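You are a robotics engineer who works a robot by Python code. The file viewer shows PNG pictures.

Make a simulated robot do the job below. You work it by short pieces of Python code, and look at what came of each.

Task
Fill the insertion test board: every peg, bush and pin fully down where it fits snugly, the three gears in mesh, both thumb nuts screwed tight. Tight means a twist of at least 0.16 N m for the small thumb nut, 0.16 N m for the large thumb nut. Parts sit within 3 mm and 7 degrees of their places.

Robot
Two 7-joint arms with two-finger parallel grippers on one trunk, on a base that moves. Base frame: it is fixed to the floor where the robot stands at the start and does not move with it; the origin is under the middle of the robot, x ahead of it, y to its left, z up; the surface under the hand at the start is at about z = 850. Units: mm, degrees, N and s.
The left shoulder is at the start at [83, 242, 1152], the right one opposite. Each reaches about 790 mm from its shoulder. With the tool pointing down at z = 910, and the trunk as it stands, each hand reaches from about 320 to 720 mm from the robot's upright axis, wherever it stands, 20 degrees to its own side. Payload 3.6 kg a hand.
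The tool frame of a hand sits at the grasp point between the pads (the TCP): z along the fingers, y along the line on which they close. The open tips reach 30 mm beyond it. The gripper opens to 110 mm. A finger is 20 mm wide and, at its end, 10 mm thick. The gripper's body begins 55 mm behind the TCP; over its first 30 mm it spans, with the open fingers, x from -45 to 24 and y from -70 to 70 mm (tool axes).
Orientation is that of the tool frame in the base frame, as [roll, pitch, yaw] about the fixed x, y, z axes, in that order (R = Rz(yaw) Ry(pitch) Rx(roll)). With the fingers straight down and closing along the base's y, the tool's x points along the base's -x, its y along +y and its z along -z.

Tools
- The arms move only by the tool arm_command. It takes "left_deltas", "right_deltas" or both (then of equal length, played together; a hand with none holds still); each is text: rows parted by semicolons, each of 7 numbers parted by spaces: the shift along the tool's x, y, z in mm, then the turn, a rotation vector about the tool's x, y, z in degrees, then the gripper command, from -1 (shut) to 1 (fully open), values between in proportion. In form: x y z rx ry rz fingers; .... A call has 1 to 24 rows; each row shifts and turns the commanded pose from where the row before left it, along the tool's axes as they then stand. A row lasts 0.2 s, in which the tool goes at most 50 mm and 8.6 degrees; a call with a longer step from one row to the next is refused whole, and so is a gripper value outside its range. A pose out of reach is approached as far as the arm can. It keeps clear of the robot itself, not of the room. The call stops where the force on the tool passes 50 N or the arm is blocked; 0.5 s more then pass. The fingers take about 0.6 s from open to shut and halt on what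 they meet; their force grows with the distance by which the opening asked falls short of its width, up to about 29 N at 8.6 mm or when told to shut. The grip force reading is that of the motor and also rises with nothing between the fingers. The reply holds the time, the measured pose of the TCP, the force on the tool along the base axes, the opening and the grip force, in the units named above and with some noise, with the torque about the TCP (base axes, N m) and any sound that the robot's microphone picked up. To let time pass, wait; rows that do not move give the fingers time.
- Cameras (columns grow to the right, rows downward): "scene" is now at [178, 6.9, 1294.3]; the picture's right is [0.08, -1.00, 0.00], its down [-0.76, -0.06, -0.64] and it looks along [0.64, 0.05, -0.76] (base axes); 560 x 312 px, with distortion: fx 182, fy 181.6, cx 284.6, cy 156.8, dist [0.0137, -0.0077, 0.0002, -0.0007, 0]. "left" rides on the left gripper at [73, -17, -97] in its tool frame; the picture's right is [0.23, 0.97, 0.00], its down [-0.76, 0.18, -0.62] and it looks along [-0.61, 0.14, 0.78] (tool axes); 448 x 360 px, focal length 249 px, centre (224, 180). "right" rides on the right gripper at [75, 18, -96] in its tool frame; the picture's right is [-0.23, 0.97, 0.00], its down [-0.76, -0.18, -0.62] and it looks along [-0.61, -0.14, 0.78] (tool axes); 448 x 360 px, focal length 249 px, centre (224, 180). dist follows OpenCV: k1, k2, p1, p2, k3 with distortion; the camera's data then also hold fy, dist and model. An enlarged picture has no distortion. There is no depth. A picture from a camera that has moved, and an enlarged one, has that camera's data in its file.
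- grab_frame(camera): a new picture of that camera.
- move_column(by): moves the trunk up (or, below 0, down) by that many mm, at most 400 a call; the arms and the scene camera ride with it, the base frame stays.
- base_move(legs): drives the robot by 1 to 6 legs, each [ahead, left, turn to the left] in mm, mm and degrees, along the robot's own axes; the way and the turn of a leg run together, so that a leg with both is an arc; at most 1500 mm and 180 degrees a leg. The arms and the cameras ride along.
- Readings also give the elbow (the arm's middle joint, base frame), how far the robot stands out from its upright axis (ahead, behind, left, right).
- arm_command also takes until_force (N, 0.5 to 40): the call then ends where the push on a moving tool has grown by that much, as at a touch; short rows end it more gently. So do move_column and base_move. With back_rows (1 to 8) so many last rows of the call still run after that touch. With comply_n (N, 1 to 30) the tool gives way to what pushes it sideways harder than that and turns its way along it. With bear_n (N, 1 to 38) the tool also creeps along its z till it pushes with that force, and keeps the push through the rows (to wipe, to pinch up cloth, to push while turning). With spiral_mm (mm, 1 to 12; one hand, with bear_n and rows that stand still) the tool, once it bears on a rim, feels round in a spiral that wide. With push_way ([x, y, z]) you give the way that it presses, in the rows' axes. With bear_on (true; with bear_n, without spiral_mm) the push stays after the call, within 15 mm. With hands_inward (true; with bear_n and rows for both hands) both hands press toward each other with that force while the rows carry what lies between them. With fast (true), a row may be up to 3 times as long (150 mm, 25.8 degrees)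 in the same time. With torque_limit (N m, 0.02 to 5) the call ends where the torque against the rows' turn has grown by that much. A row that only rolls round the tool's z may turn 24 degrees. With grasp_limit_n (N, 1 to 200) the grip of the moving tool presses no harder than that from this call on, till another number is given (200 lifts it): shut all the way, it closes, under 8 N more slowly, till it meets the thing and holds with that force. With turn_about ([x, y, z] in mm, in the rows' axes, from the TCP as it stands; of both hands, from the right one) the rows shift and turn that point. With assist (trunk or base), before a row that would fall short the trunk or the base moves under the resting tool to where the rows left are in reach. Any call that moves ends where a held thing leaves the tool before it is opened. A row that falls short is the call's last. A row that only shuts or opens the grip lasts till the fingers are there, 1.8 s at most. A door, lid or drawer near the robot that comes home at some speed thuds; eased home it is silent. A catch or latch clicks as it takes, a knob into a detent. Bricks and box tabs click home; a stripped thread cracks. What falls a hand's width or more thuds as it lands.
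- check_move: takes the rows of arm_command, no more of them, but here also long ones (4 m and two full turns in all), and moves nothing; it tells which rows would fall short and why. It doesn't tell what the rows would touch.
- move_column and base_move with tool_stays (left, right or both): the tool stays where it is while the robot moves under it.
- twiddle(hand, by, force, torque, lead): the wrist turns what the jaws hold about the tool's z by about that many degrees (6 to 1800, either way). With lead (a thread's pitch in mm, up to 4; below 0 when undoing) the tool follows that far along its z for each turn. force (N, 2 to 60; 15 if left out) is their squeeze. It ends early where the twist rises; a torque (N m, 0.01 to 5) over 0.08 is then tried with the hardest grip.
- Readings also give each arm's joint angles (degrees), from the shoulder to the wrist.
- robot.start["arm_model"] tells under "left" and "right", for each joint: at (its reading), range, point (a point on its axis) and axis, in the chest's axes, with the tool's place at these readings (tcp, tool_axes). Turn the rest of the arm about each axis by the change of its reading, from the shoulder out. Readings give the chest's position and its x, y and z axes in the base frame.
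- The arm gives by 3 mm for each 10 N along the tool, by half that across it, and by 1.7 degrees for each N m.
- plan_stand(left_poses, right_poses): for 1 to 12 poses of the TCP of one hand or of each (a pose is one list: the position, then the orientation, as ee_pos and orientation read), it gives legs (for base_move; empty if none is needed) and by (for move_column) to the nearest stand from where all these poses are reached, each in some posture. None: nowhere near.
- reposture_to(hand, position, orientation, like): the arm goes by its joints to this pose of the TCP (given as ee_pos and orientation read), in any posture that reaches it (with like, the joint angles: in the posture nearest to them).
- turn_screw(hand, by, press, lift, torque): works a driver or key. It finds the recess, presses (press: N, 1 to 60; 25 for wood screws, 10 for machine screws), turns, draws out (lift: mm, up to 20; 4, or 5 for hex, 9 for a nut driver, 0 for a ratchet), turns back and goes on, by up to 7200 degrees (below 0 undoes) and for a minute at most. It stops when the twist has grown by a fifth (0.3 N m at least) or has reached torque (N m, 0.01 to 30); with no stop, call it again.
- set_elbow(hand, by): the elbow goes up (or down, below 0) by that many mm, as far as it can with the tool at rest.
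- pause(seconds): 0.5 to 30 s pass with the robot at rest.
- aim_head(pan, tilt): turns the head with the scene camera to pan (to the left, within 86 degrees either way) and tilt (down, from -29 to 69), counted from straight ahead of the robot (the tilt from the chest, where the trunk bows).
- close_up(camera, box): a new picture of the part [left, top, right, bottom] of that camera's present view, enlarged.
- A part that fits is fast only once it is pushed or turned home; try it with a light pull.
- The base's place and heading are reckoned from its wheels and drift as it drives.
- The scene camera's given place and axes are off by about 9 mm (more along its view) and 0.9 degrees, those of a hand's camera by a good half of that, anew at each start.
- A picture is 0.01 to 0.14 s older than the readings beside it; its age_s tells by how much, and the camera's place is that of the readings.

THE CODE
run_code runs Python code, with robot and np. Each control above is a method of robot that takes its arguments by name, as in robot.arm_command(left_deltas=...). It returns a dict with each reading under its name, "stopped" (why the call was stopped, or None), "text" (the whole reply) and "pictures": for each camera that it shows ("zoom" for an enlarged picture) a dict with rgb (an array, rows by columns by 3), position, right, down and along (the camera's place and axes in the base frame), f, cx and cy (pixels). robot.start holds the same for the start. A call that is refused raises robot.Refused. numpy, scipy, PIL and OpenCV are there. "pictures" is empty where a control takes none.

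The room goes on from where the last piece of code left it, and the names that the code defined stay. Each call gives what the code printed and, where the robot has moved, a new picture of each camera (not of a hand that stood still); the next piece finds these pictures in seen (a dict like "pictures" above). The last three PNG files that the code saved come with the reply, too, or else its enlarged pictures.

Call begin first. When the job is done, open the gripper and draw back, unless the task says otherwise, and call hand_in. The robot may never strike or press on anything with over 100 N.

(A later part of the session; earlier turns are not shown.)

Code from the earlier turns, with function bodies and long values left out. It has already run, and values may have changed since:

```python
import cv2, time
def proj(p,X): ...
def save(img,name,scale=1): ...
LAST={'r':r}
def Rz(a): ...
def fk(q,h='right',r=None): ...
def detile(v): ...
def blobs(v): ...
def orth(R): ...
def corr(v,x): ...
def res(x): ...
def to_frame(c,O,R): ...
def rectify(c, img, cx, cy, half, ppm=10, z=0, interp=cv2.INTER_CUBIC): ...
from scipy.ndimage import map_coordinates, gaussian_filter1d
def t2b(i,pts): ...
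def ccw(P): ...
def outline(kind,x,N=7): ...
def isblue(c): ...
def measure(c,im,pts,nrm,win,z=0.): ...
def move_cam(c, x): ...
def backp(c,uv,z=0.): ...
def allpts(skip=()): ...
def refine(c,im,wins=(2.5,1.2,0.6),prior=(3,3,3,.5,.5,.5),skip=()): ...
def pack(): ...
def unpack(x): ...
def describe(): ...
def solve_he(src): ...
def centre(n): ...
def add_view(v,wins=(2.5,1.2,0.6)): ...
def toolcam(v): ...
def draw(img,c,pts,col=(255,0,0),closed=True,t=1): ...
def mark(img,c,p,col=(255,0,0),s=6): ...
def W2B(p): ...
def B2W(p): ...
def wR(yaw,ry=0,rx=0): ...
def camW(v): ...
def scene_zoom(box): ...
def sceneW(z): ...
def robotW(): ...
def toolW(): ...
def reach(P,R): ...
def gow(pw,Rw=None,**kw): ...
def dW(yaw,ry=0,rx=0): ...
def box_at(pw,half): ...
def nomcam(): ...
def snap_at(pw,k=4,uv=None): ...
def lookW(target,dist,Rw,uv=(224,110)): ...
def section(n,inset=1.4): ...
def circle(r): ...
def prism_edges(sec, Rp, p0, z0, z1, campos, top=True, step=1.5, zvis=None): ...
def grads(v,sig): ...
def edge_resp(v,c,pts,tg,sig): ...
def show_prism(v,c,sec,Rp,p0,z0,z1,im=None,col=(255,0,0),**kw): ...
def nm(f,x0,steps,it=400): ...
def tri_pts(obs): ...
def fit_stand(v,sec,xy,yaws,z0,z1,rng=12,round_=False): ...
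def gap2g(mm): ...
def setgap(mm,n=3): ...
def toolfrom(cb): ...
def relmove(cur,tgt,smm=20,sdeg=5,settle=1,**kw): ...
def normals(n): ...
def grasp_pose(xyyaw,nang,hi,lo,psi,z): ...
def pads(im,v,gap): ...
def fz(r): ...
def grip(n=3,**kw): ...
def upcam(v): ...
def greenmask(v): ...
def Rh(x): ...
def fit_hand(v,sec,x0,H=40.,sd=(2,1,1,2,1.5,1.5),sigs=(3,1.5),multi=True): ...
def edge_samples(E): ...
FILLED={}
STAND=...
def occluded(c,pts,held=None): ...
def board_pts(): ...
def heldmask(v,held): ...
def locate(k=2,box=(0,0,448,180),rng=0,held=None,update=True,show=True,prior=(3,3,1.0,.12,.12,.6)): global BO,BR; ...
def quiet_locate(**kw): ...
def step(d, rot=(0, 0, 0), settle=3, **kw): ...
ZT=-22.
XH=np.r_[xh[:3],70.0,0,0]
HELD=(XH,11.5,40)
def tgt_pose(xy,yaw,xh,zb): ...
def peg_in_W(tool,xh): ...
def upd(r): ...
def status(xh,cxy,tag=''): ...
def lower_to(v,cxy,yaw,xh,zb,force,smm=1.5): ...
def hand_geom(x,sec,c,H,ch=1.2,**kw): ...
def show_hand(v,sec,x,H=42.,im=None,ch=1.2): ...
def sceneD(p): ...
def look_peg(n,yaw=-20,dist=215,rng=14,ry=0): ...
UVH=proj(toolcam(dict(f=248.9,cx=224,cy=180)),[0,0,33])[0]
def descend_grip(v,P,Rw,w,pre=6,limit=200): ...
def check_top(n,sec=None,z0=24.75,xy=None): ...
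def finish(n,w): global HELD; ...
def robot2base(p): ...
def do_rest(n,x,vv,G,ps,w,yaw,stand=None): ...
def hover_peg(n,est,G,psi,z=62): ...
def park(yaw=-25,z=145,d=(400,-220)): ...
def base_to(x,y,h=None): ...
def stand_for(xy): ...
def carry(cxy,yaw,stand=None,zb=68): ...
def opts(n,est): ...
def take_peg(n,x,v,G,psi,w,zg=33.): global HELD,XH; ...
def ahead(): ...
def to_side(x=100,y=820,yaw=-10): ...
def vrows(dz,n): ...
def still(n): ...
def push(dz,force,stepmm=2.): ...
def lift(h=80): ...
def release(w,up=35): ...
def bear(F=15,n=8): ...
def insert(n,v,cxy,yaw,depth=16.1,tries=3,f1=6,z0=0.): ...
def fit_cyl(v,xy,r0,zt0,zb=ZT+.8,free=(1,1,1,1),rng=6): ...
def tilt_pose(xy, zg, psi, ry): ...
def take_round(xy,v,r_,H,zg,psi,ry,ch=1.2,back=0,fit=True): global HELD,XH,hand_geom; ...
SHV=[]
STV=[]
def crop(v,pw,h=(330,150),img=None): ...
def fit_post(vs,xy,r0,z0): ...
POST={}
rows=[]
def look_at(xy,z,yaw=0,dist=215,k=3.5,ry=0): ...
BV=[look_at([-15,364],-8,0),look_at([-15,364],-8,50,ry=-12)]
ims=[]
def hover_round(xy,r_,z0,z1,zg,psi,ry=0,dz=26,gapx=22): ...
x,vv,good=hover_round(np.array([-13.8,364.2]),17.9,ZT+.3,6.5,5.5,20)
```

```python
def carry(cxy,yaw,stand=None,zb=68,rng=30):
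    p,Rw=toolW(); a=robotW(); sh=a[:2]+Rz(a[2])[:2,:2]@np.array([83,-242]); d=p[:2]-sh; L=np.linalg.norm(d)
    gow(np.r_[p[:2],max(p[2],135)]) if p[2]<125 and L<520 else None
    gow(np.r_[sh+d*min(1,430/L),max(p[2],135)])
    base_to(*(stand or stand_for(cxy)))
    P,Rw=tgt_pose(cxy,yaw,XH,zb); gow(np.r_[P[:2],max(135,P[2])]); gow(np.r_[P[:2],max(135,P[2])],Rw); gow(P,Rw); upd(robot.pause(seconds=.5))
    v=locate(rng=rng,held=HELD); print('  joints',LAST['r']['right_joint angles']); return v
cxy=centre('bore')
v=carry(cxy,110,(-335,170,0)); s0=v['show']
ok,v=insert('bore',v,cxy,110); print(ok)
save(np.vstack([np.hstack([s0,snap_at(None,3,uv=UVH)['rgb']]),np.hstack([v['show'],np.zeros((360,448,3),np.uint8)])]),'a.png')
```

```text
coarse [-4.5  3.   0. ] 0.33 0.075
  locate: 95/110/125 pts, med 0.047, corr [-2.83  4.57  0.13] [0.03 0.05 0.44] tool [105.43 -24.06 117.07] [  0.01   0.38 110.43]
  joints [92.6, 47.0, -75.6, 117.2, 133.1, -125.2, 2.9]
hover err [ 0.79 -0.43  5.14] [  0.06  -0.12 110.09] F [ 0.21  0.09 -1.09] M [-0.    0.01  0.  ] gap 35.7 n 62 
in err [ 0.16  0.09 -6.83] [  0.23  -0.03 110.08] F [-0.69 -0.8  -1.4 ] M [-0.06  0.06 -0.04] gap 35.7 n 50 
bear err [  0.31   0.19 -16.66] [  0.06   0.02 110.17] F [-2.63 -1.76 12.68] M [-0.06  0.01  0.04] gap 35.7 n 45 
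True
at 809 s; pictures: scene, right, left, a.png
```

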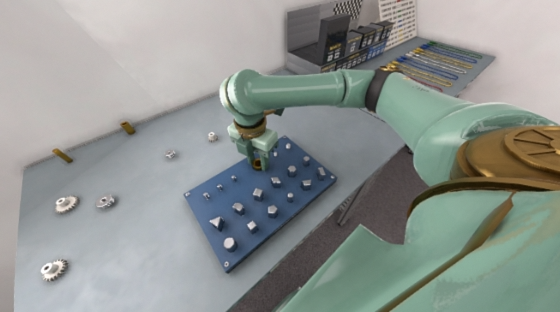

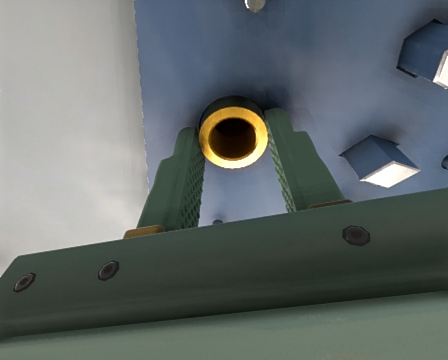

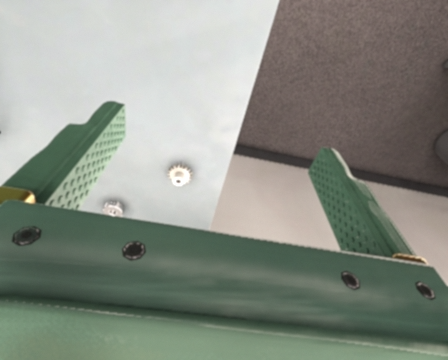

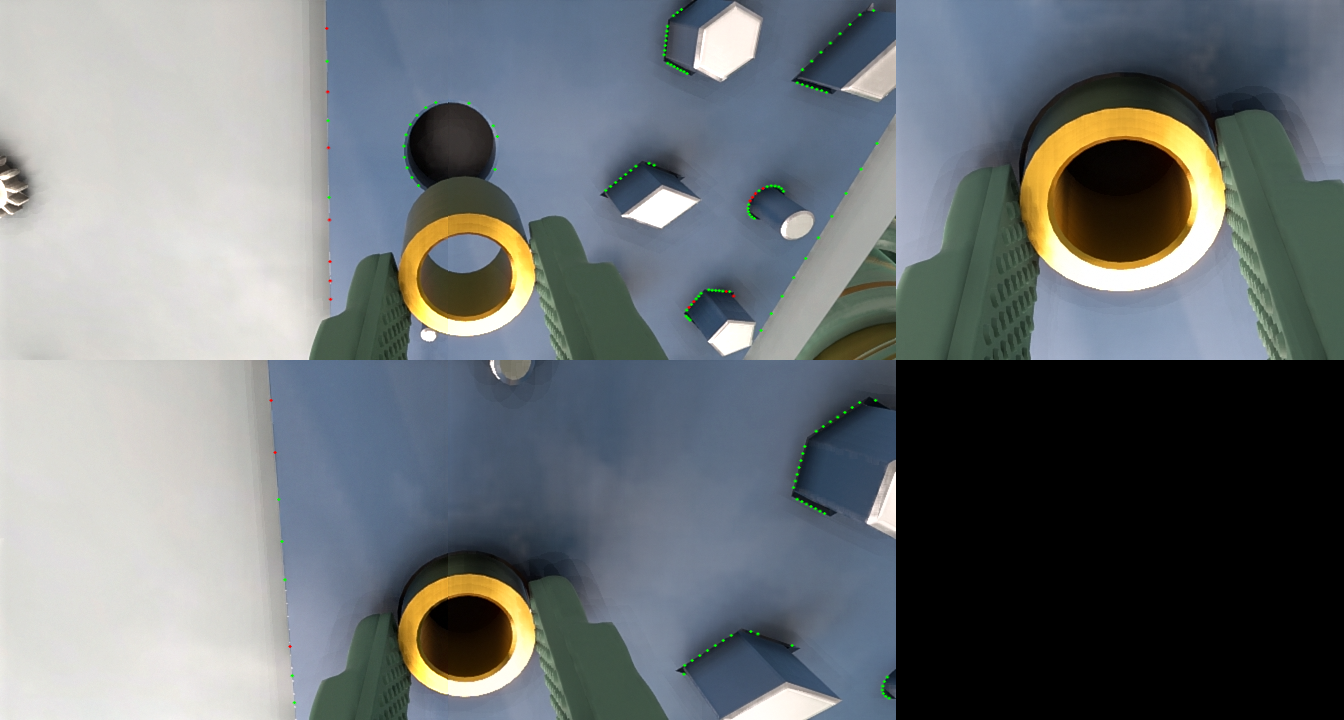

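```python
release(36); HELD=None; setgap(70); FILLED['bore']=(centre('bore'),18,13)
im=check_top('bushL',circle(17.9),12,centre('bore'))
gow(np.r_[toolW()[0][:2],150]); gow(np.r_[toolW()[0][:2],150],dW(0)); setgap(60); park(0,150,(400,-250)); park(0,150,(300,-430)); base_to(-480,815,0)
a=robotW(); gow([a[0]+330,a[1]-560,150],dW(0,-22)); base_to(110,815,0)
gow([455,218,95],dW(0,-22)); upd(robot.pause(seconds=.5)); print(ahead())
v=snap_at([535,215,0],2.5); y,e=fit_cyl(v,[533,215],11.8,18.6,zb=ZT+.3,rng=18); print(y,e); est=y
im2=show_prism(v,v['cb'],circle(y[2]),np.eye(3),np.r_[y[:2],0],ZT+.3,y[3])
for xe in (560,570): draw(im2,v['cb'],[[xe,150,ZT],[xe,290,ZT]],(0,255,255),False)
save(np.hstack([im,im2]),'a.png',1.4)
```

```text
top of bushL [ 0.38 -0.39] [12.68 -1.89] -0.531
510.36872865172404
[536.31 219.31  11.52  18.28] -0.29358966562781874
at 838 s; pictures: scene, right, left, a.png
```

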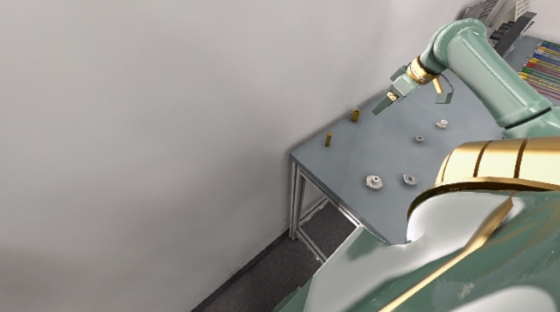

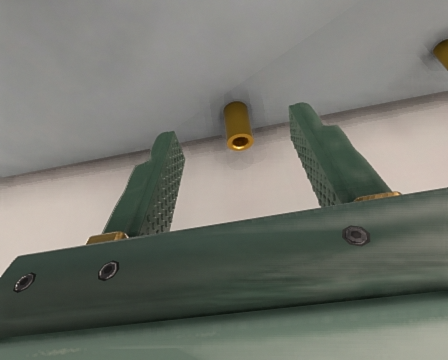

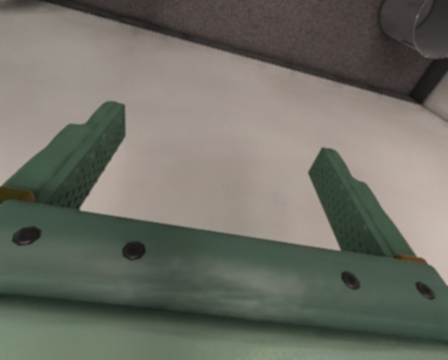

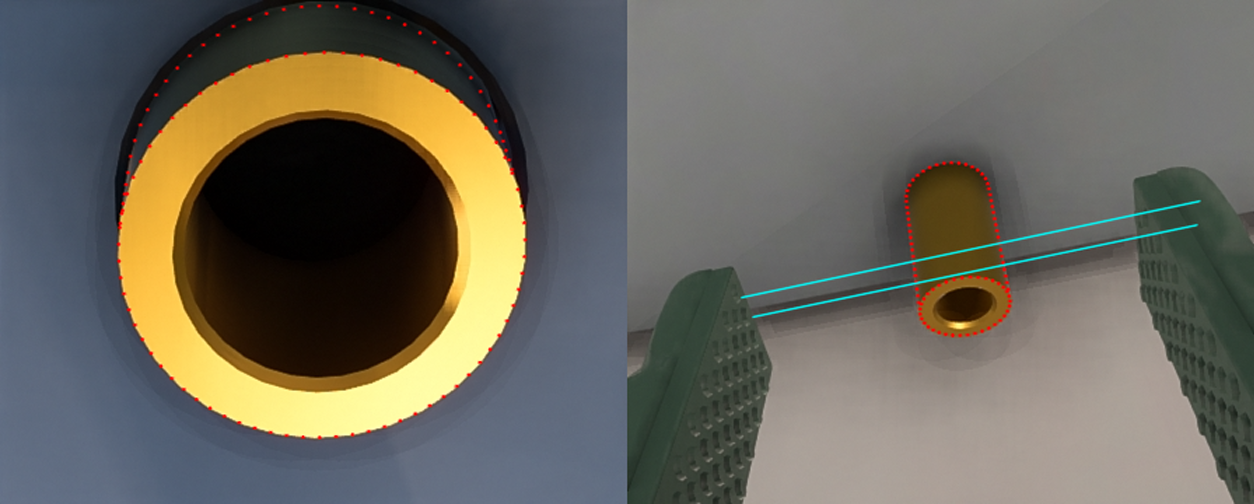

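```python
P,Rw=tilt_pose(est[:2],19.2,0,-20); print(P)
setgap(44); gow(P+[-25,0,42],Rw,smm=15); r=gow(P+[0,0,24],Rw,smm=8,until_force=6); print(r['stopped']); upd(robot.pause(seconds=.5)); print(ahead(),LAST['r']['right_mean force'])
vv=snap_at(np.r_[est[:2],0],3.2)
y,e=fit_cyl(vv,est[:2],11.7,18.5,zb=ZT+.2,rng=4); print(y,e)
x,al=fit_stand(vv,circle(11.7),est[:2],[0],ZT+.2,18.6,rng=4,round_=True); print(x,al)
save(show_prism(vv,vv['cb'],circle(11.7),np.eye(3),np.r_[x[:2],0],ZT+.2,18.6),'a.png',1.4)
```

```text
[528.79 219.31  39.87]
None
553.4173859999348 [-0.16, 0.12, -0.39]
[536.34 217.75  11.99  18.06] -0.2804442942961726
[535.8  217.69   1.24] [(np.float64(-0.288), array([535.8, 217.7,   1.2]))]
at 842 s; pictures: scene, right, a.png
```

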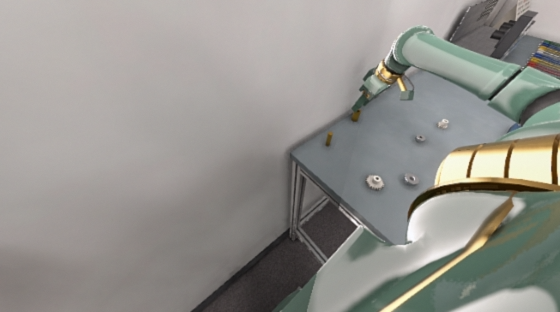

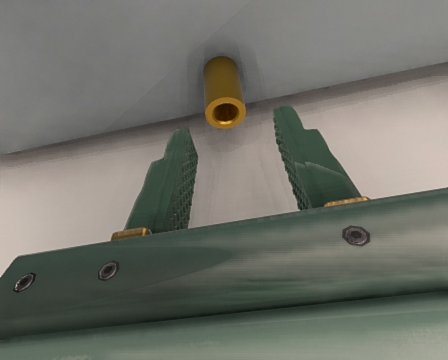

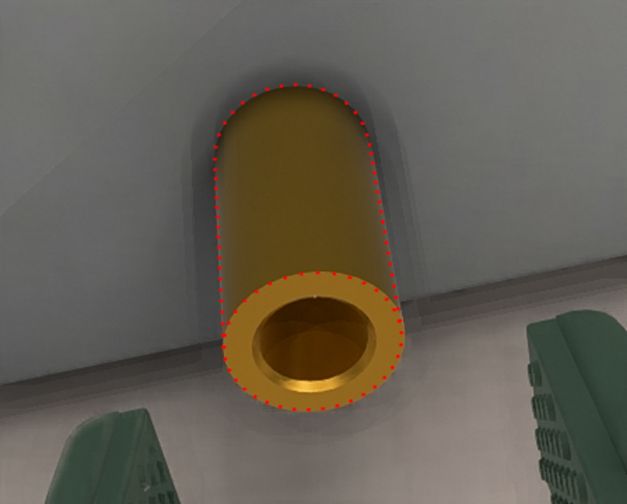

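```python
vh,xh,x0=take_round(x,vv,11.85,40.7,19.0,0,-20,ch=.1,back=70); save(vh['show'],'a.png',1.5)
```

```text
grip gap 23.2 gf 29.4 F [-0.11, 0.08, 0.03] M [-0.04, 0.01, 0.01]
in hand [-14.28   0.25 -61.23   0.     0.    20.  ] -> [-13.53   0.22 -61.74   0.    -0.15  19.99] -0.334 gap 23.2
at 850 s; pictures: scene, right, a.png
```

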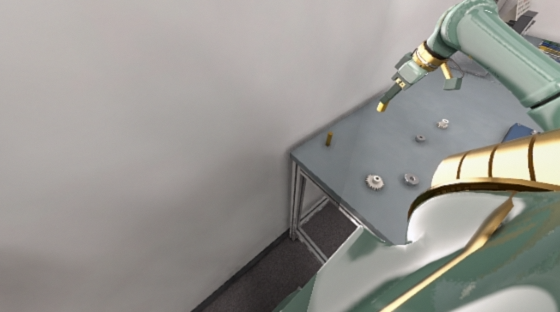

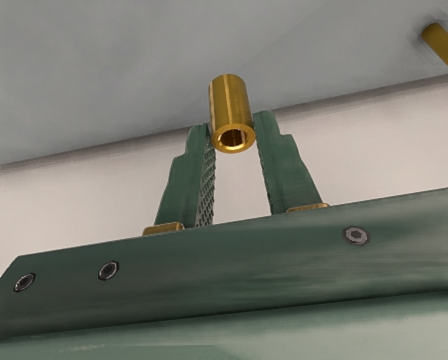

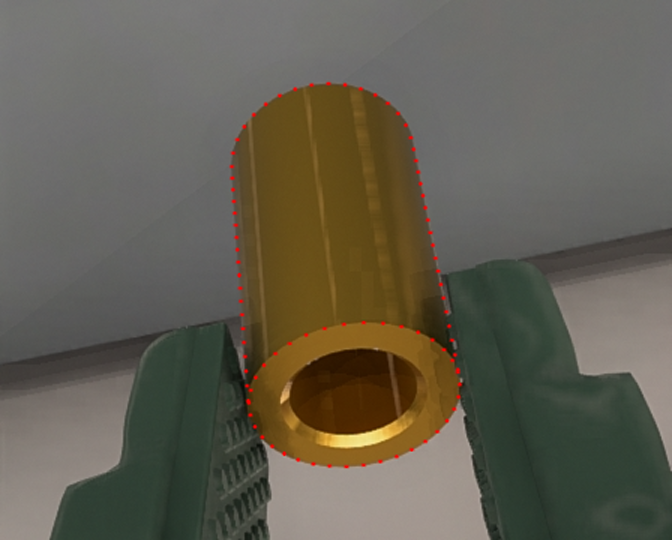

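```python
cxy=centre('bore')+[.15,-.15]
v=carry(cxy,100,(-335,190,0),zb=70); s0=v['show']; save(s0,'a.png')
ok,v=insert('bore',v,cxy,100,z0=12.7); print(ok)
save(np.vstack([np.hstack([s0,snap_at(None,3,uv=UVH)['rgb']]),np.hstack([v['show'],np.zeros((360,448,3),np.uint8)])]),'a.png')
```

```text
coarse [10.5  4.5  2. ] 0.339 0.083
  locate: 97/118/170 pts, med 0.064, corr [ 9.81  2.7  -0.49] [0.05 0.09 1.49] tool [118.33 -37.17 132.36] [  0.19 -20.12 101.48]
  joints [105.8, 60.6, -92.3, 113.7, 136.8, -93.4, -21.3]
hover err [ 0.36 -0.17 16.29] [  0.06   0.24 100.14] F [ 0.47 -0.17 -1.11] M [-0.02  0.01  0.  ] gap 23.2 n 80 
in err [0.16 0.02 7.68] [-0.11 -0.09 99.78] F [-0.02  0.99 -0.66] M [ 0.07 -0.02 -0.02] gap 23.2 n 74 
bear err [  0.51   0.13 -16.78] [-0.38 -0.21 99.74] F [ 0.29  0.25 13.26] M [ 0.07  0.02 -0.03] gap 23.2 n 46 
True
at 875 s; pictures: scene, right, left, a.png
```

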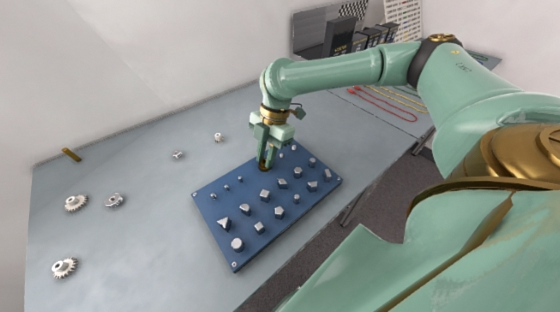

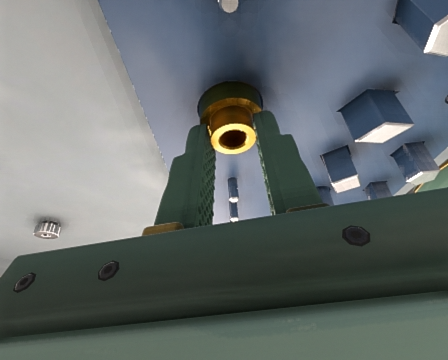

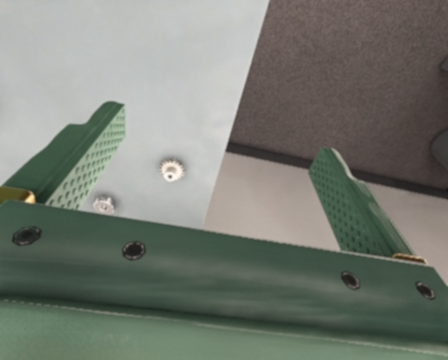

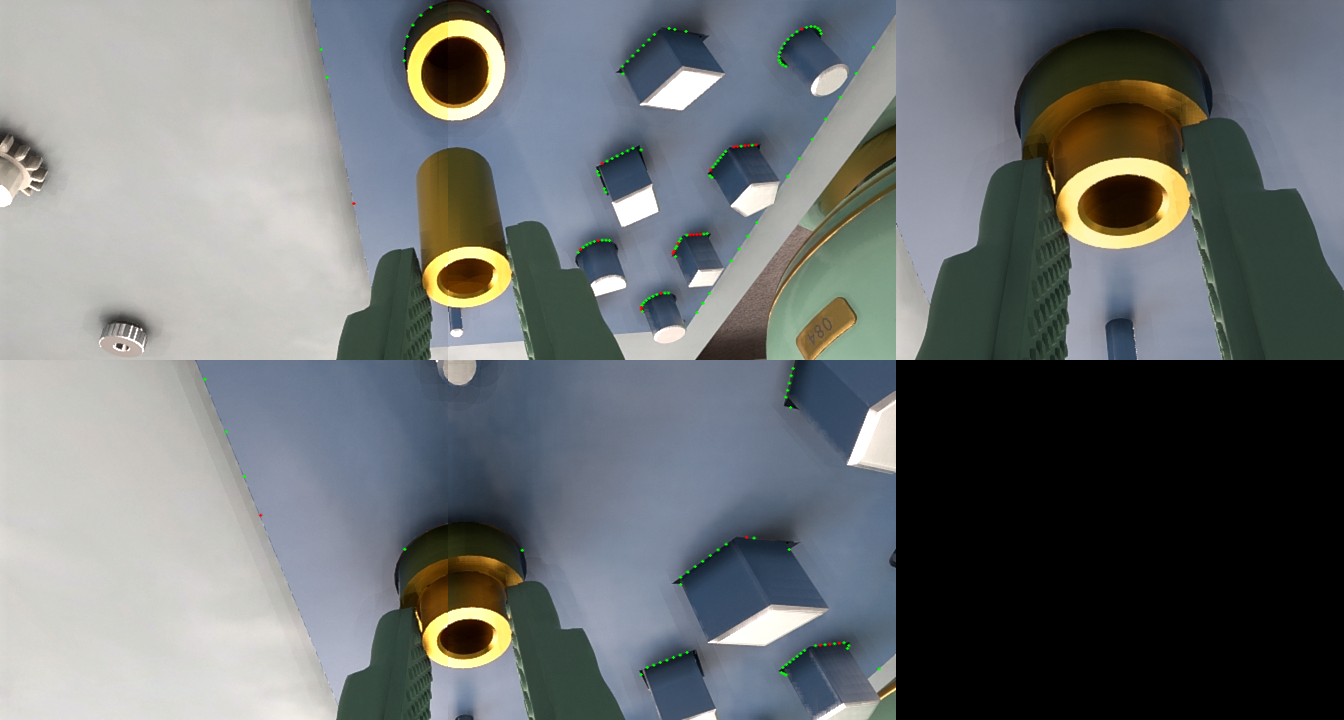

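```python
def top_ring(xy,r_,z0,k=4):
    v=quiet_locate(); vz=snap_at(np.r_[xy,z0-5],k); c=dict(v['cb'],f=vz['f'],cx=vz['cx'],cy=vz['cy'])
    S=circle(1)[0]; tg=np.c_[-S[:,1],S[:,0],np.zeros(36)]
    def f(y,sig): return -edge_resp(vz,c,np.c_[y[:2]+r_*S,np.full(36,y[2])],tg,sig).mean()+.002*np.sum((y[:2]-xy)**2)/.04
    outs=[]
    for z in (z0-2,z0,z0+2):
        y=np.r_[xy,z]
        for sig in(3,1.5): y,e=nm(lambda y:f(y,sig),y,[.2,.2,.5])
        outs.append((e,y))
    e,y=min(outs,key=lambda t:t[0]); print('top ring',y[:2]-xy,y[2],round(e,3),'n',v['n'])
    im=vz['rgb'].copy()
    for u,w_ in proj(c,np.c_[y[:2]+r_*S,np.full(36,y[2])])-.5: cv2.circle(im,(int(u*16),int(w_*16)),14,(255,0,0),-1,cv2.LINE_AA,4)
    return im,y
release(24); HELD=None; setgap(60); FILLED['bushS']=(centre('bore'),12,25)
gow(toolW()[0]+[0,0,15]); gow(np.r_[centre('bore'),100],dW(100)); upd(robot.pause(seconds=.5))
im,yb=top_ring(centre('bore'),11.85,24.5)
gow(np.r_[toolW()[0][:2],150]); gow(np.r_[toolW()[0][:2],150],dW(0)); park(0,150,(400,-250)); park(0,150,(330,-430)); base_to(-480,830,0)
a=robotW(); gow([a[0]+380,a[1]-440,150],dW(0,-15)); base_to(50,830,0)
gow([455,390,100],dW(0,-15)); upd(robot.pause(seconds=.5)); print(ahead())
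v=snap_at([520,390,0],2.5); y,e=min([fit_cyl(v,[520,390],6.8,zt,zb=ZT+1,rng=18) for zt in (26,30)],key=lambda t:t[1]); print(y,e); est=y
im2=show_prism(v,v['cb'],circle(y[2]),np.eye(3),np.r_[y[:2],0],ZT+1,y[3])
for xe in (560,570): draw(im2,v['cb'],[[xe,330,ZT],[xe,460,ZT]],(0,255,255),False)
save(np.hstack([im,im2]),'a.png',1.4)
```

```text
top ring [ 0.41 -0.41] 24.05969762606597 -0.363 n 76
484.6058147210175
[515.4  390.84   6.63  28.75] -0.31005477263053915
at 903 s; pictures: scene, right, left, a.png
```

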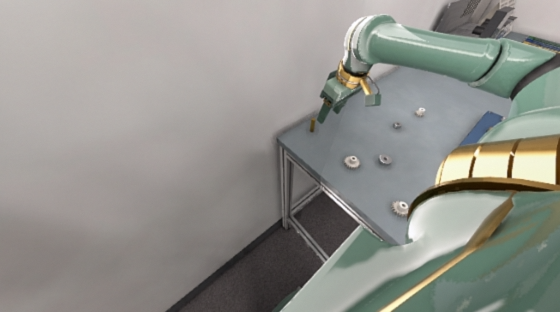

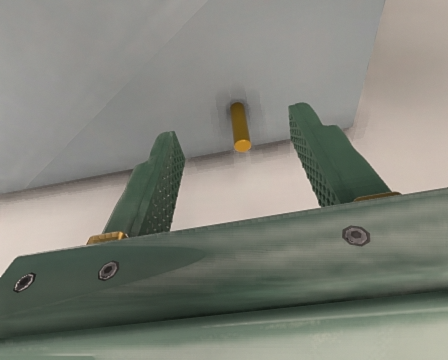

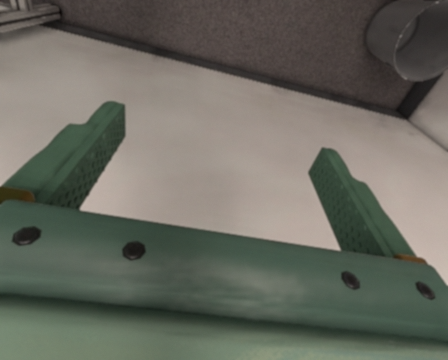

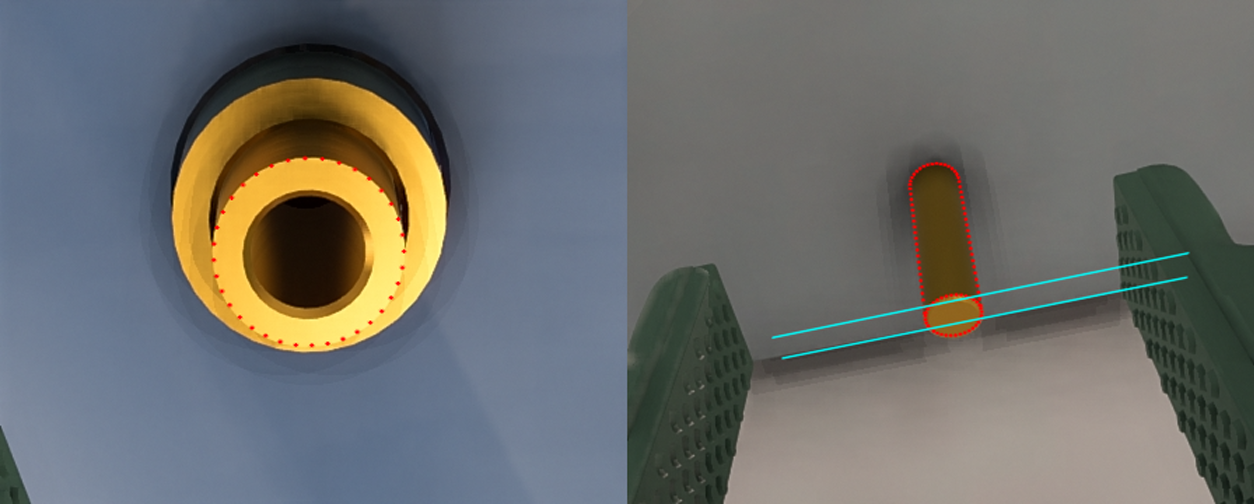

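```python
P,Rw=tilt_pose(est[:2],30.6,0,-15); print(P)
setgap(36); gow(P+[-25,0,42],Rw,smm=15); r=gow(P+[0,0,24],Rw,smm=8,until_force=6); print(r['stopped']); upd(robot.pause(seconds=.5)); print(ahead(),LAST['r']['right_mean force'])
vv=snap_at(np.r_[est[:2],4],3.2)
y,e=fit_cyl(vv,est[:2],6.7,29,zb=ZT+1,rng=4); print(y,e)
x,al=fit_stand(vv,circle(6.75),est[:2],[0],ZT+1,29,rng=4,round_=True); print(x,al)
im=show_prism(vv,vv['cb'],circle(6.75),np.eye(3),np.r_[x[:2],0],ZT+1,29); save(im,'a.png',1.4)
if al[0][0]<-.2 and np.linalg.norm(x[:2]-est[:2])<3.6 and abs(y[3]-29)<1.5:
    vh,xh,x0=take_round(x,vv,6.75,52,30.6,0,-15,ch=1.0,back=70); save(np.hstack([im,vh['show']]),'a.png',1.4)
```

```text
[509.71 390.84  51.85]
None
539.6058147210175 [-0.13, 0.13, -0.11]
[515.78 391.54   6.82  28.79] -0.26305731480341615
[515.63 391.59   0.25] [(np.float64(-0.293), array([515.6, 391.6,   0.3]))]
grip gap 12.6 gf 28.8 F [-0.12, 0.18, 0.56] M [0.02, -0.03, 0.01]
in hand [-13.58   0.25 -72.7    0.     0.    15.  ] -> [-14.48  -0.06 -72.29   0.    -0.13  15.42] -0.291 gap 12.6
at 915 s; pictures: scene, right, a.png
```

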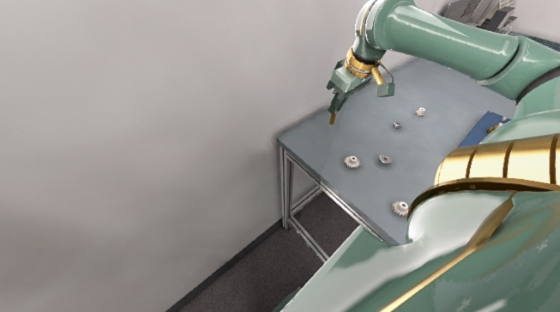

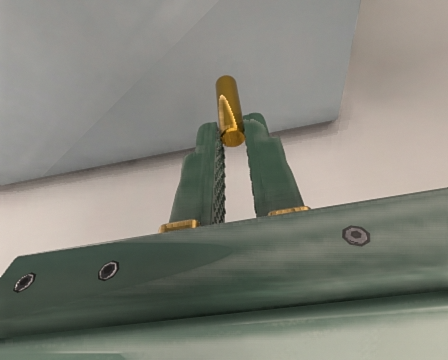

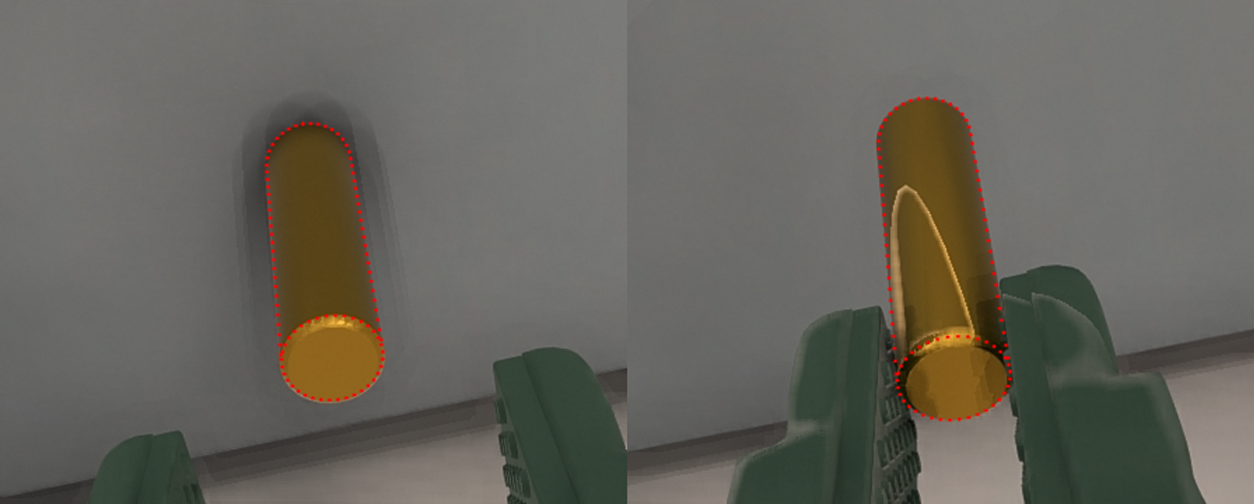

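```python
cxy=centre('bore')+[.35,-.3]
v=carry(cxy,100,(-335,190,0),zb=72); s0=v['show']; save(s0,'a.png')
ok,v=insert('bore',v,cxy,100,z0=24.1); print(ok)
save(np.vstack([np.hstack([s0,snap_at(None,3,uv=UVH)['rgb']]),np.hstack([v['show'],np.zeros((360,448,3),np.uint8)])]),'a.png')
```

```text
coarse [19.5  6.   1. ] 0.33 0.079
  locate: 112/136/179 pts, med 0.078, corr [21.53  5.5  -0.92] [0.07 0.2  1.13] tool [130.77 -30.6  145.03] [ -0.1  -14.86 100.95]
  joints [116.6, 55.4, -99.2, 113.0, 138.6, -95.0, -15.8]
hover err [-0.31 -0.01 29.15] [ 0.11 -0.12 99.97] F [ 0.38  0.27 -1.11] M [-0.02 -0.01  0.  ] gap 12.6 n 90 
in err [-0.6   0.54 19.39] [ 0.08 -0.1  99.99] F [ 0.32 -0.21 -0.51] M [ 0.01 -0.01 -0.02] gap 12.6 n 89 
bear err [  0.13   1.13 -16.37] [-0.16 -0.41 99.98] F [ 0.43 -0.59 13.31] M [ 0.03 -0.04 -0.01] gap 12.6 n 53 
True
at 939 s; pictures: scene, right, left, a.png
```

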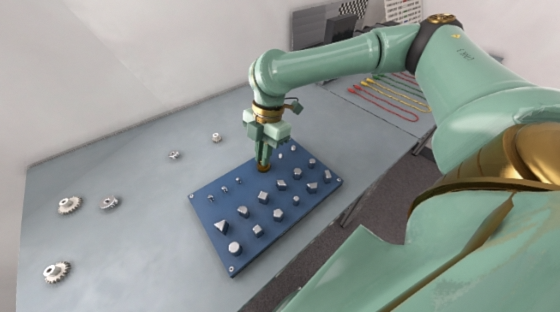

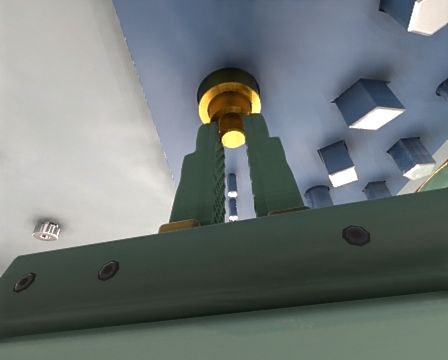

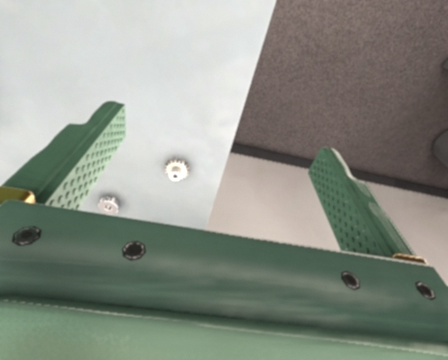

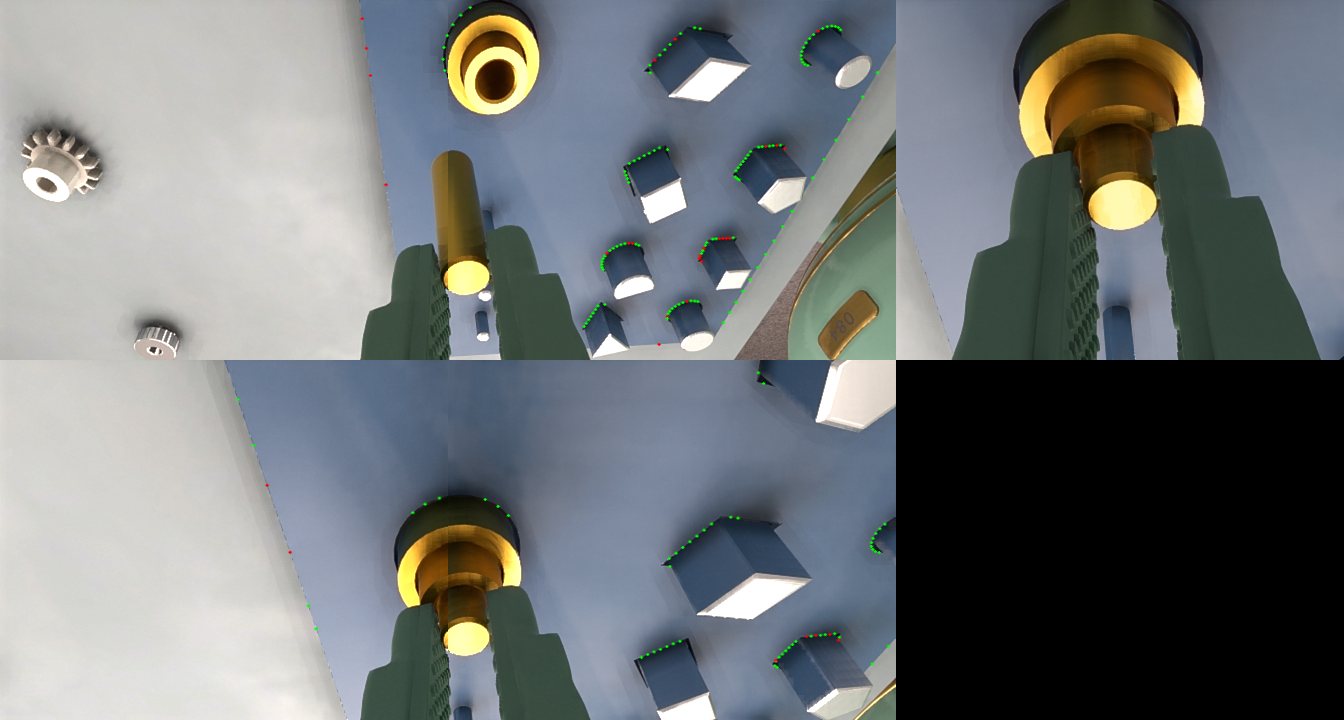

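```python
release(13.5); HELD=None; setgap(60); FILLED['pin']=(centre('bore'),7,36)
gow(toolW()[0]+[0,0,15]); gow(np.r_[centre('bore'),110],dW(100)); upd(robot.pause(seconds=.5))
im,yb=top_ring(centre('bore')+[.3,-.3],6.75,35)
gow(np.r_[toolW()[0][:2],150]); gow(np.r_[toolW()[0][:2],150],dW(0)); base_to(-295,190,0)
GS=[look_at([322,15],-10,0,200,4.5,ry=-5),look_at([322,15],-10,60,200,4.5,ry=-20)]
save(np.hstack([im]+[g['rgb'] for g in GS]),'a.png')
```

```text
top ring [ 0.23 -0.04] 40.14462474843558 -0.282 n 77
at 956 s; pictures: scene, right, left, a.png
```

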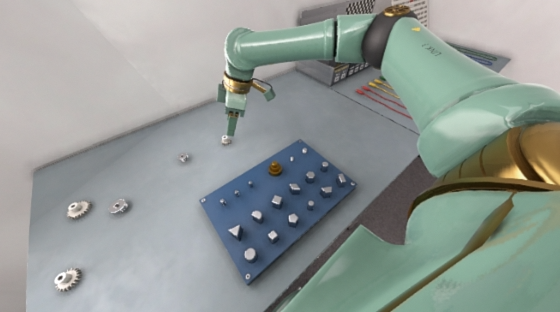

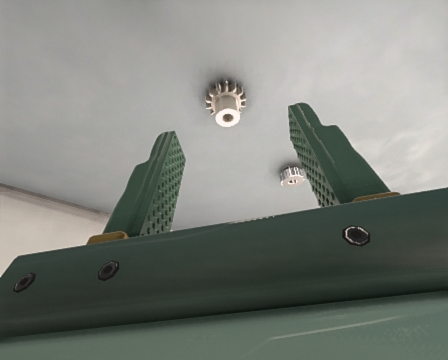

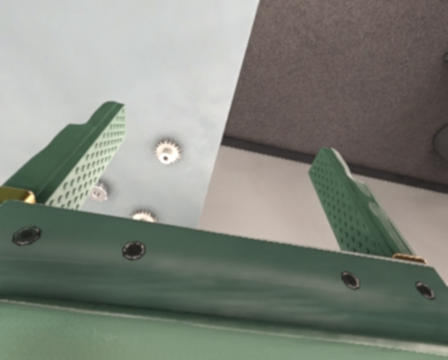

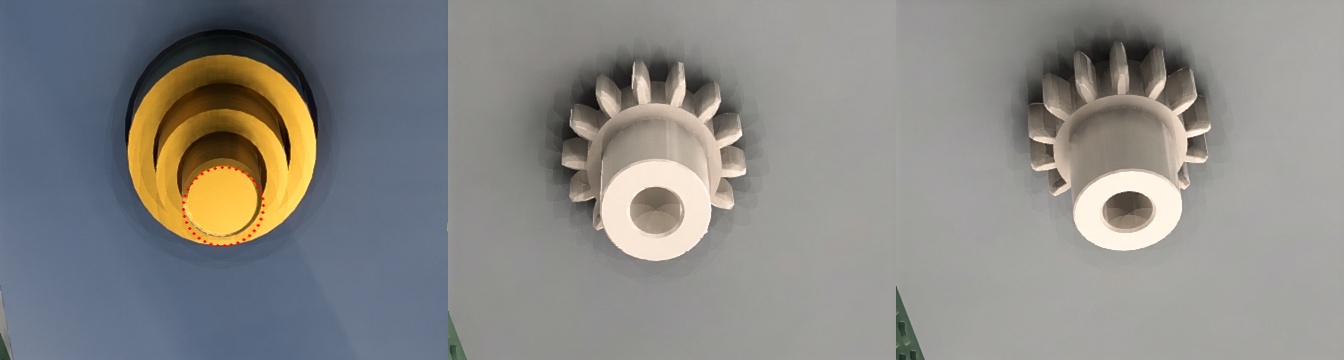

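```python
S36=circle(1)[0]; T36=np.c_[-S36[:,1],S36[:,0],np.zeros(36)]
def ring_resp(v,c,xy,r_,z,sig): return edge_resp(v,c,np.c_[np.array(xy)+r_*S36,np.full(36,z)],T36,sig).mean()
top=tri_pts([(GS[0]['cb'],(657-448,210)),(GS[1]['cb'],(1128-896,210))]); print(top)
def f(y,sig): return -sum(ring_resp(v,v['cb'],y[:2]+y[5:7]*s_,y[2],y[3],sig)+ring_resp(v,v['cb'],y[:2]+y[5:7]*s_,y[4],y[3],sig) for v,s_ in zip(GS,(1,-1)))+.02*np.sum(y[5:7]**2)
y=np.r_[top[:2],9,top[2],4.6,0,0]
for sig in (3,1.5): y,e=nm(lambda y:f(y,sig),y,[.3,.3,.2,.5,.2,.2,.2],800)
print(y,e)
ims=[]
for v,s_ in zip(GS,(1,-1)):
    xy=y[:2]+y[5:7]*s_; row=[]
    for z in (-22,-14,-12):
        im=np.clip(rectify(v['cb'],v['im'],xy[0],xy[1],20,10,z=z),0,255).astype(np.uint8).copy()
        for rr in (11.5,16): cv2.circle(im,(200,200),int(rr*10),(255,0,0),1,cv2.LINE_AA)
        row.append(im)
    ims.append(np.hstack(row))
save(np.vstack(ims),'a.png')
```

```text
[320.17  13.27   1.24]
[320.45  13.27   8.96   1.09   4.26   0.58  -0.17] -1.4562609899729644
at 956 s; pictures: a.png
```

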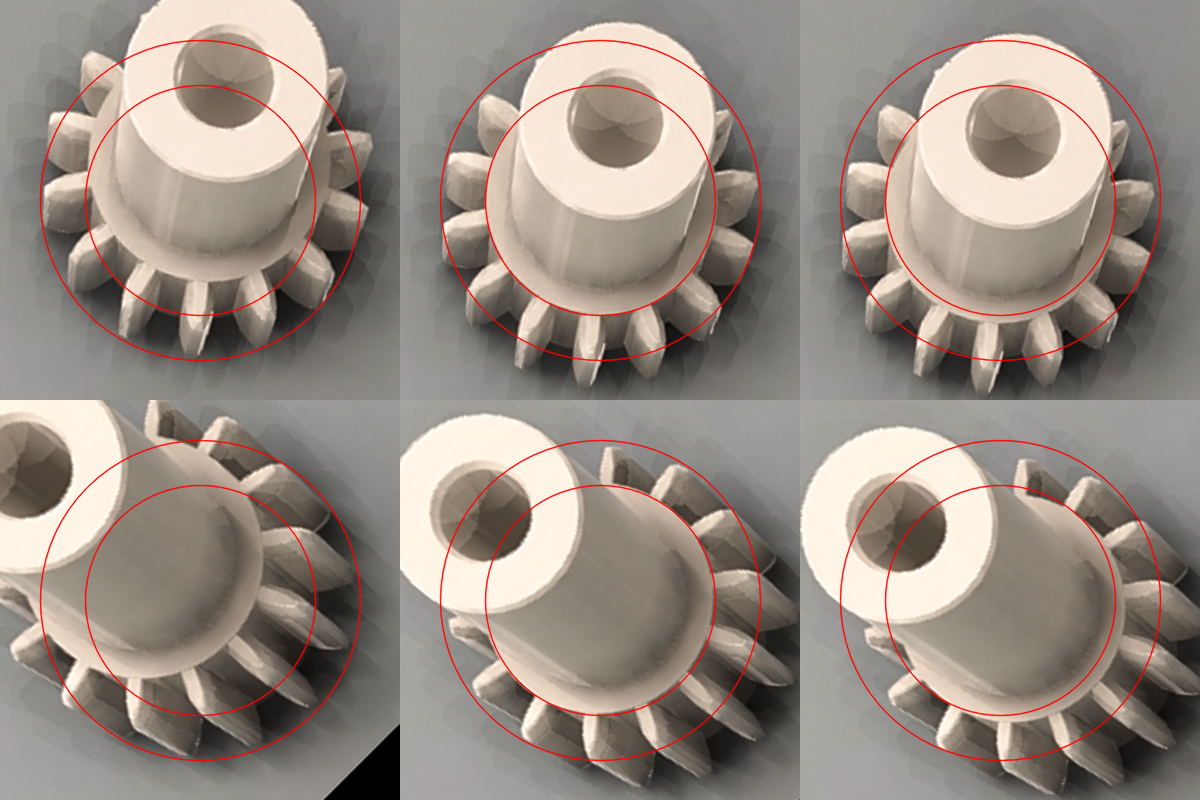

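```python
GH=23.5; GD=8.
def gear_score(v,c,p,N,sig,mask=None):
    # p: bottom centre; rings: hub top outer and inner, disc root ring (near side)
    t=0; cd=np.array(c['position'][:2])-p[:2]; cd/=np.linalg.norm(cd); out=[]
    for r_,z,sel,w_ in ((8.96,GH,np.ones(36,bool),1),(4.26,GH,np.ones(36,bool),.6),(N-2.5,GD,S36@cd>.1,.5)):
        pts=np.c_[p[:2]+r_*S36,np.full(36,p[2]+z)][sel]; rr=edge_resp(v,c,pts,T36[sel],sig)
        if mask is not None:
            uv=proj(c,pts).astype(int); rr[mask[np.clip(uv[:,1],0,359),np.clip(uv[:,0],0,447)]>0]=.15
        t+=w_*rr.mean(); out.append(pts)
    return t/2.1,np.vstack(out)
def fit_gear(v,c,p0,N,rng=4,sd=(50,50,.7),mask=None):
    p0=np.array(p0,float); g=np.arange(-rng,rng+.1,1.); sg=4
    best=max(((gear_score(v,c,p0+[a,b,0],N,sg,mask)[0],a,b) for a in g for b in (g if sd[1]>1 else [0])))
    p=p0+[best[1],best[2],0]
    for sig in (3,1.5): p,e=nm(lambda p:-gear_score(v,c,p,N,sig,mask)[0]+.003*np.sum(((p-p0)/sd)**2),p,[.3,.2,.4])
    return p,e
def gear_phase(v,c,p,N,mask=None,span=80):
    # angle of a tooth's middle, from brightness round the pitch circle on the near side
    cd=np.array(c['position'][:2])-p[:2]; a0=np.arctan2(cd[1],cd[0]); a=a0+np.radians(np.linspace(-span,span,400)); val=0
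    for r_,z in ((N-1.2,GD-.4),(N-.4,GD-.6),(N+.4,GD-.9)):
        uv=proj(c,np.c_[p[0]+r_*np.cos(a),p[1]+r_*np.sin(a),np.full(400,p[2]+z)])-.5
        val=val+cv2.remap(np.log(v['im'][...,0]+20),uv[:,0].astype(np.float32)[None],uv[:,1].astype(np.float32)[None],cv2.INTER_LINEAR,borderMode=cv2.BORDER_REPLICATE)[0]/3
    w_=np.hanning(400)**.5
    if mask is not None:
        ui=np.clip(uv,0,[mask.shape[1]-1,mask.shape[0]-1]).astype(int); w_=w_*(mask[ui[:,1],ui[:,0]]==0)
    val=val-gaussian_filter1d(val,400/(2*span)*360/N*.6); 
    amp={n:abs(np.sum(w_*val*np.exp(1j*n*a)))/w_.sum() for n in range(10,28)}
    z=np.sum(w_*val*np.exp(1j*N*a)); return np.degrees(np.angle(z))/N,max(amp,key=amp.get),amp[N]
def show_gear(v,c,p,N,ph=None,im=None):
    im=v['rgb'].copy() if im is None else im
    for u,w_ in proj(c,gear_score(v,c,p,N,3)[1])-.5: cv2.circle(im,(int(u*16),int(w_*16)),12,(255,0,0),-1,cv2.LINE_AA,4)
    if ph is not None:
        for k in range(N):
            a=np.radians(ph+k*360/N); d=np.array([np.cos(a),np.sin(a),0]); draw(im,c,[p+[0,0,GD]+d*(N-2),p+[0,0,GD-1]+d*(N+2)],(0,0,255),False)
    return im
def take_gear(N,xy,psi):
    global XH,HELD
    zg=ZT+GD+3+8; P,Rw=tilt_pose(xy,zg,psi,0)
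    gow(np.r_[P[:2],max(toolW()[0][2],80)],Rw); setgap(40); gow(P+[0,0,26],Rw,smm=15); upd(robot.pause(seconds=.5))
    v=snap_at(np.r_[xy[:2],-12],3); p,e=fit_gear(v,v['cb'],np.r_[xy[:2],ZT],N); ph=gear_phase(v,v['cb'],p,N); print('hover',p,e,ph)
    im=show_gear(v,v['cb'],p,N,ph[0])
    if e>-.2 or np.linalg.norm(p[:2]-xy[:2])>3.6: save(im,'a.png',1.5); raise RuntimeError('gear not where expected')
    P,Rw=tilt_pose(p[:2],zg+p[2]-ZT,psi,0); zt=descend_grip(v,P,Rw,18); lift(80)
    x0=np.array([0,.2,p[2]-zt]); vh=snap_at(None,3,uv=proj(upcam(dict(f=248.9,cx=224,cy=180)),x0+[0,0,10])[0]); c=upcam(vh); m=greenmask(vh)
    ph_,e=fit_gear(vh,c,x0,N,rng=2,sd=(2,.25,.7),mask=m); pz=gear_phase(vh,c,ph_,N,m,span=50)
    print('in hand',x0,ph_,e,'phase',pz,'from table',(ph[0]-psi+180/N)%(360/N)-180/N,'gap',LAST['r']['right_finger_gap'])
    save(np.hstack([im,show_gear(vh,c,ph_,N,pz[0])]),'a.png',1.5)
    XH=np.r_[ph_,0,0,0]; HELD=(XH,N+2,GH); return pz[0]
for v in GS:
    p,e=fit_gear(v,v['cb'],[320.4,13.3,ZT],14,sd=(50,50,2)); print(p,e,gear_phase(v,v['cb'],p,14))
gow(toolW()[0]+[0,0,30]); PH=take_gear(14,np.array([320.4,13.3]),10)
```

```text
[321.    13.06 -22.29] -0.3241216817182549 (np.float64(-4.400701993464074), 14, np.float64(0.2607549357337247))
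[320.8   14.66 -23.89] -0.34270752446791697 (np.float64(-4.49748675475268), 14, np.float64(0.21802998244916086))
hover [319.14  12.99 -22.35] -0.2676161390294995 (np.float64(-3.898815967451989), 14, np.float64(0.25762051055060237))
grip gap 16.7 gf 29.1 F [0.07, -0.27, 0.06] M [0.01, 0.04, 0.0]
in hand [  0.     0.2  -42.04] [  1.01   0.18 -42.4 ] -0.2269911537516944 phase (np.float64(9.790893087095483), 14, np.float64(0.0944582510022774)) from table 11.815469746833724 gap 16.7
at 966 s; pictures: scene, right, a.png
```

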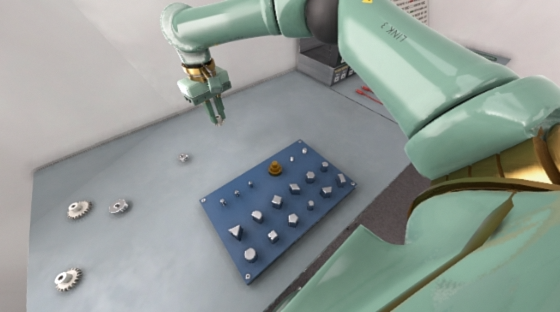

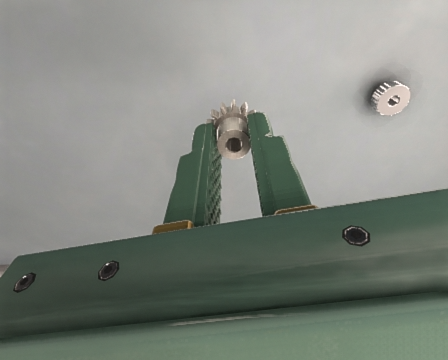

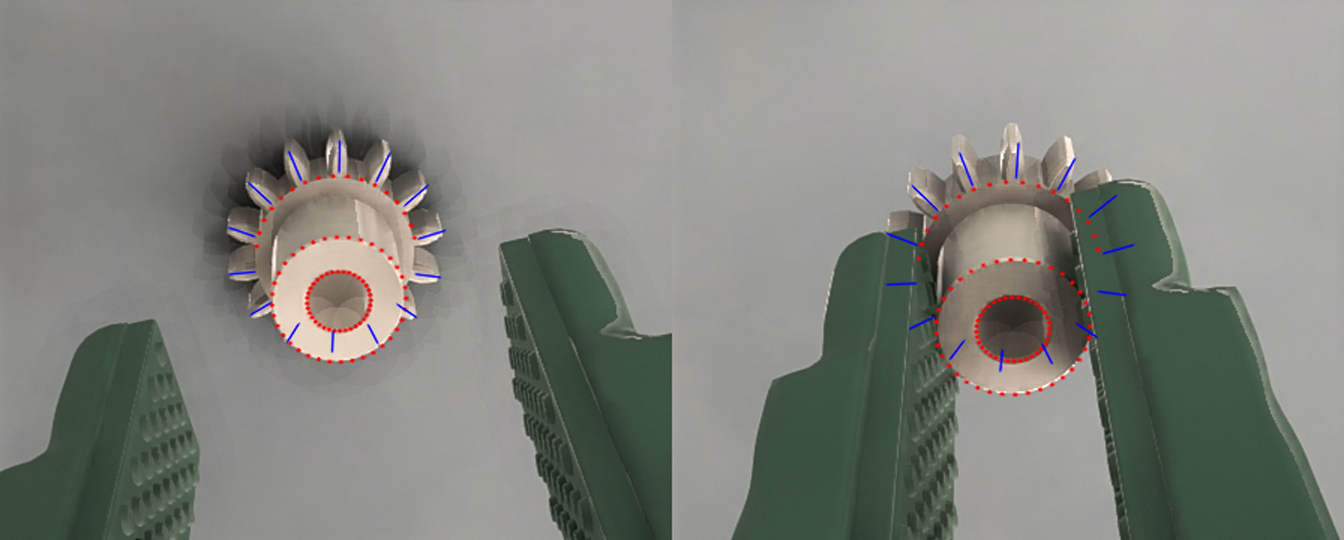

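```python
cxy=POST['s1'][:2].copy()
v=carry(cxy,100,(-335,190,0),zb=70,rng=15); s0=v['show']; save(s0,'a.png')
ok,v=insert('s1',v,cxy,100,depth=0,z0=19.8); print(ok)
save(np.vstack([np.hstack([s0,snap_at(None,3,uv=UVH)['rgb']]),np.hstack([v['show'],np.zeros((360,448,3),np.uint8)])]),'a.png')
```

```text
coarse [-3.   1.5  0. ] 0.318 0.098
  locate: 57/59/64 pts, med 0.062, corr [-0.84 -0.77  1.04] [0.4  0.12 0.15] tool [110.96 124.42 113.85] [-0.23 -0.53 99.89]
  joints [112.0, 25.7, -98.6, 108.7, 129.6, -100.0, 13.2]
hover err [-0.41 -0.61 23.83] [ -0.16  -0.07 100.17] F [ 0.29  0.01 -0.14] M [0.01 0.02 0.01] gap 16.7 n 50 
in err [ 0.24  0.1  13.85] [  0.35   0.29 100.13] F [-1.34 -0.49 -0.17] M [-0.    0.08  0.  ] gap 16.7 n 48 
bear err [ 0.22  0.14 -0.45] [  0.17   0.21 100.18] F [-1.26 -1.69 13.48] M [-0.03  0.01 -0.04] gap 16.6 n 40 
True
at 982 s; pictures: scene, right, left, a.png
```

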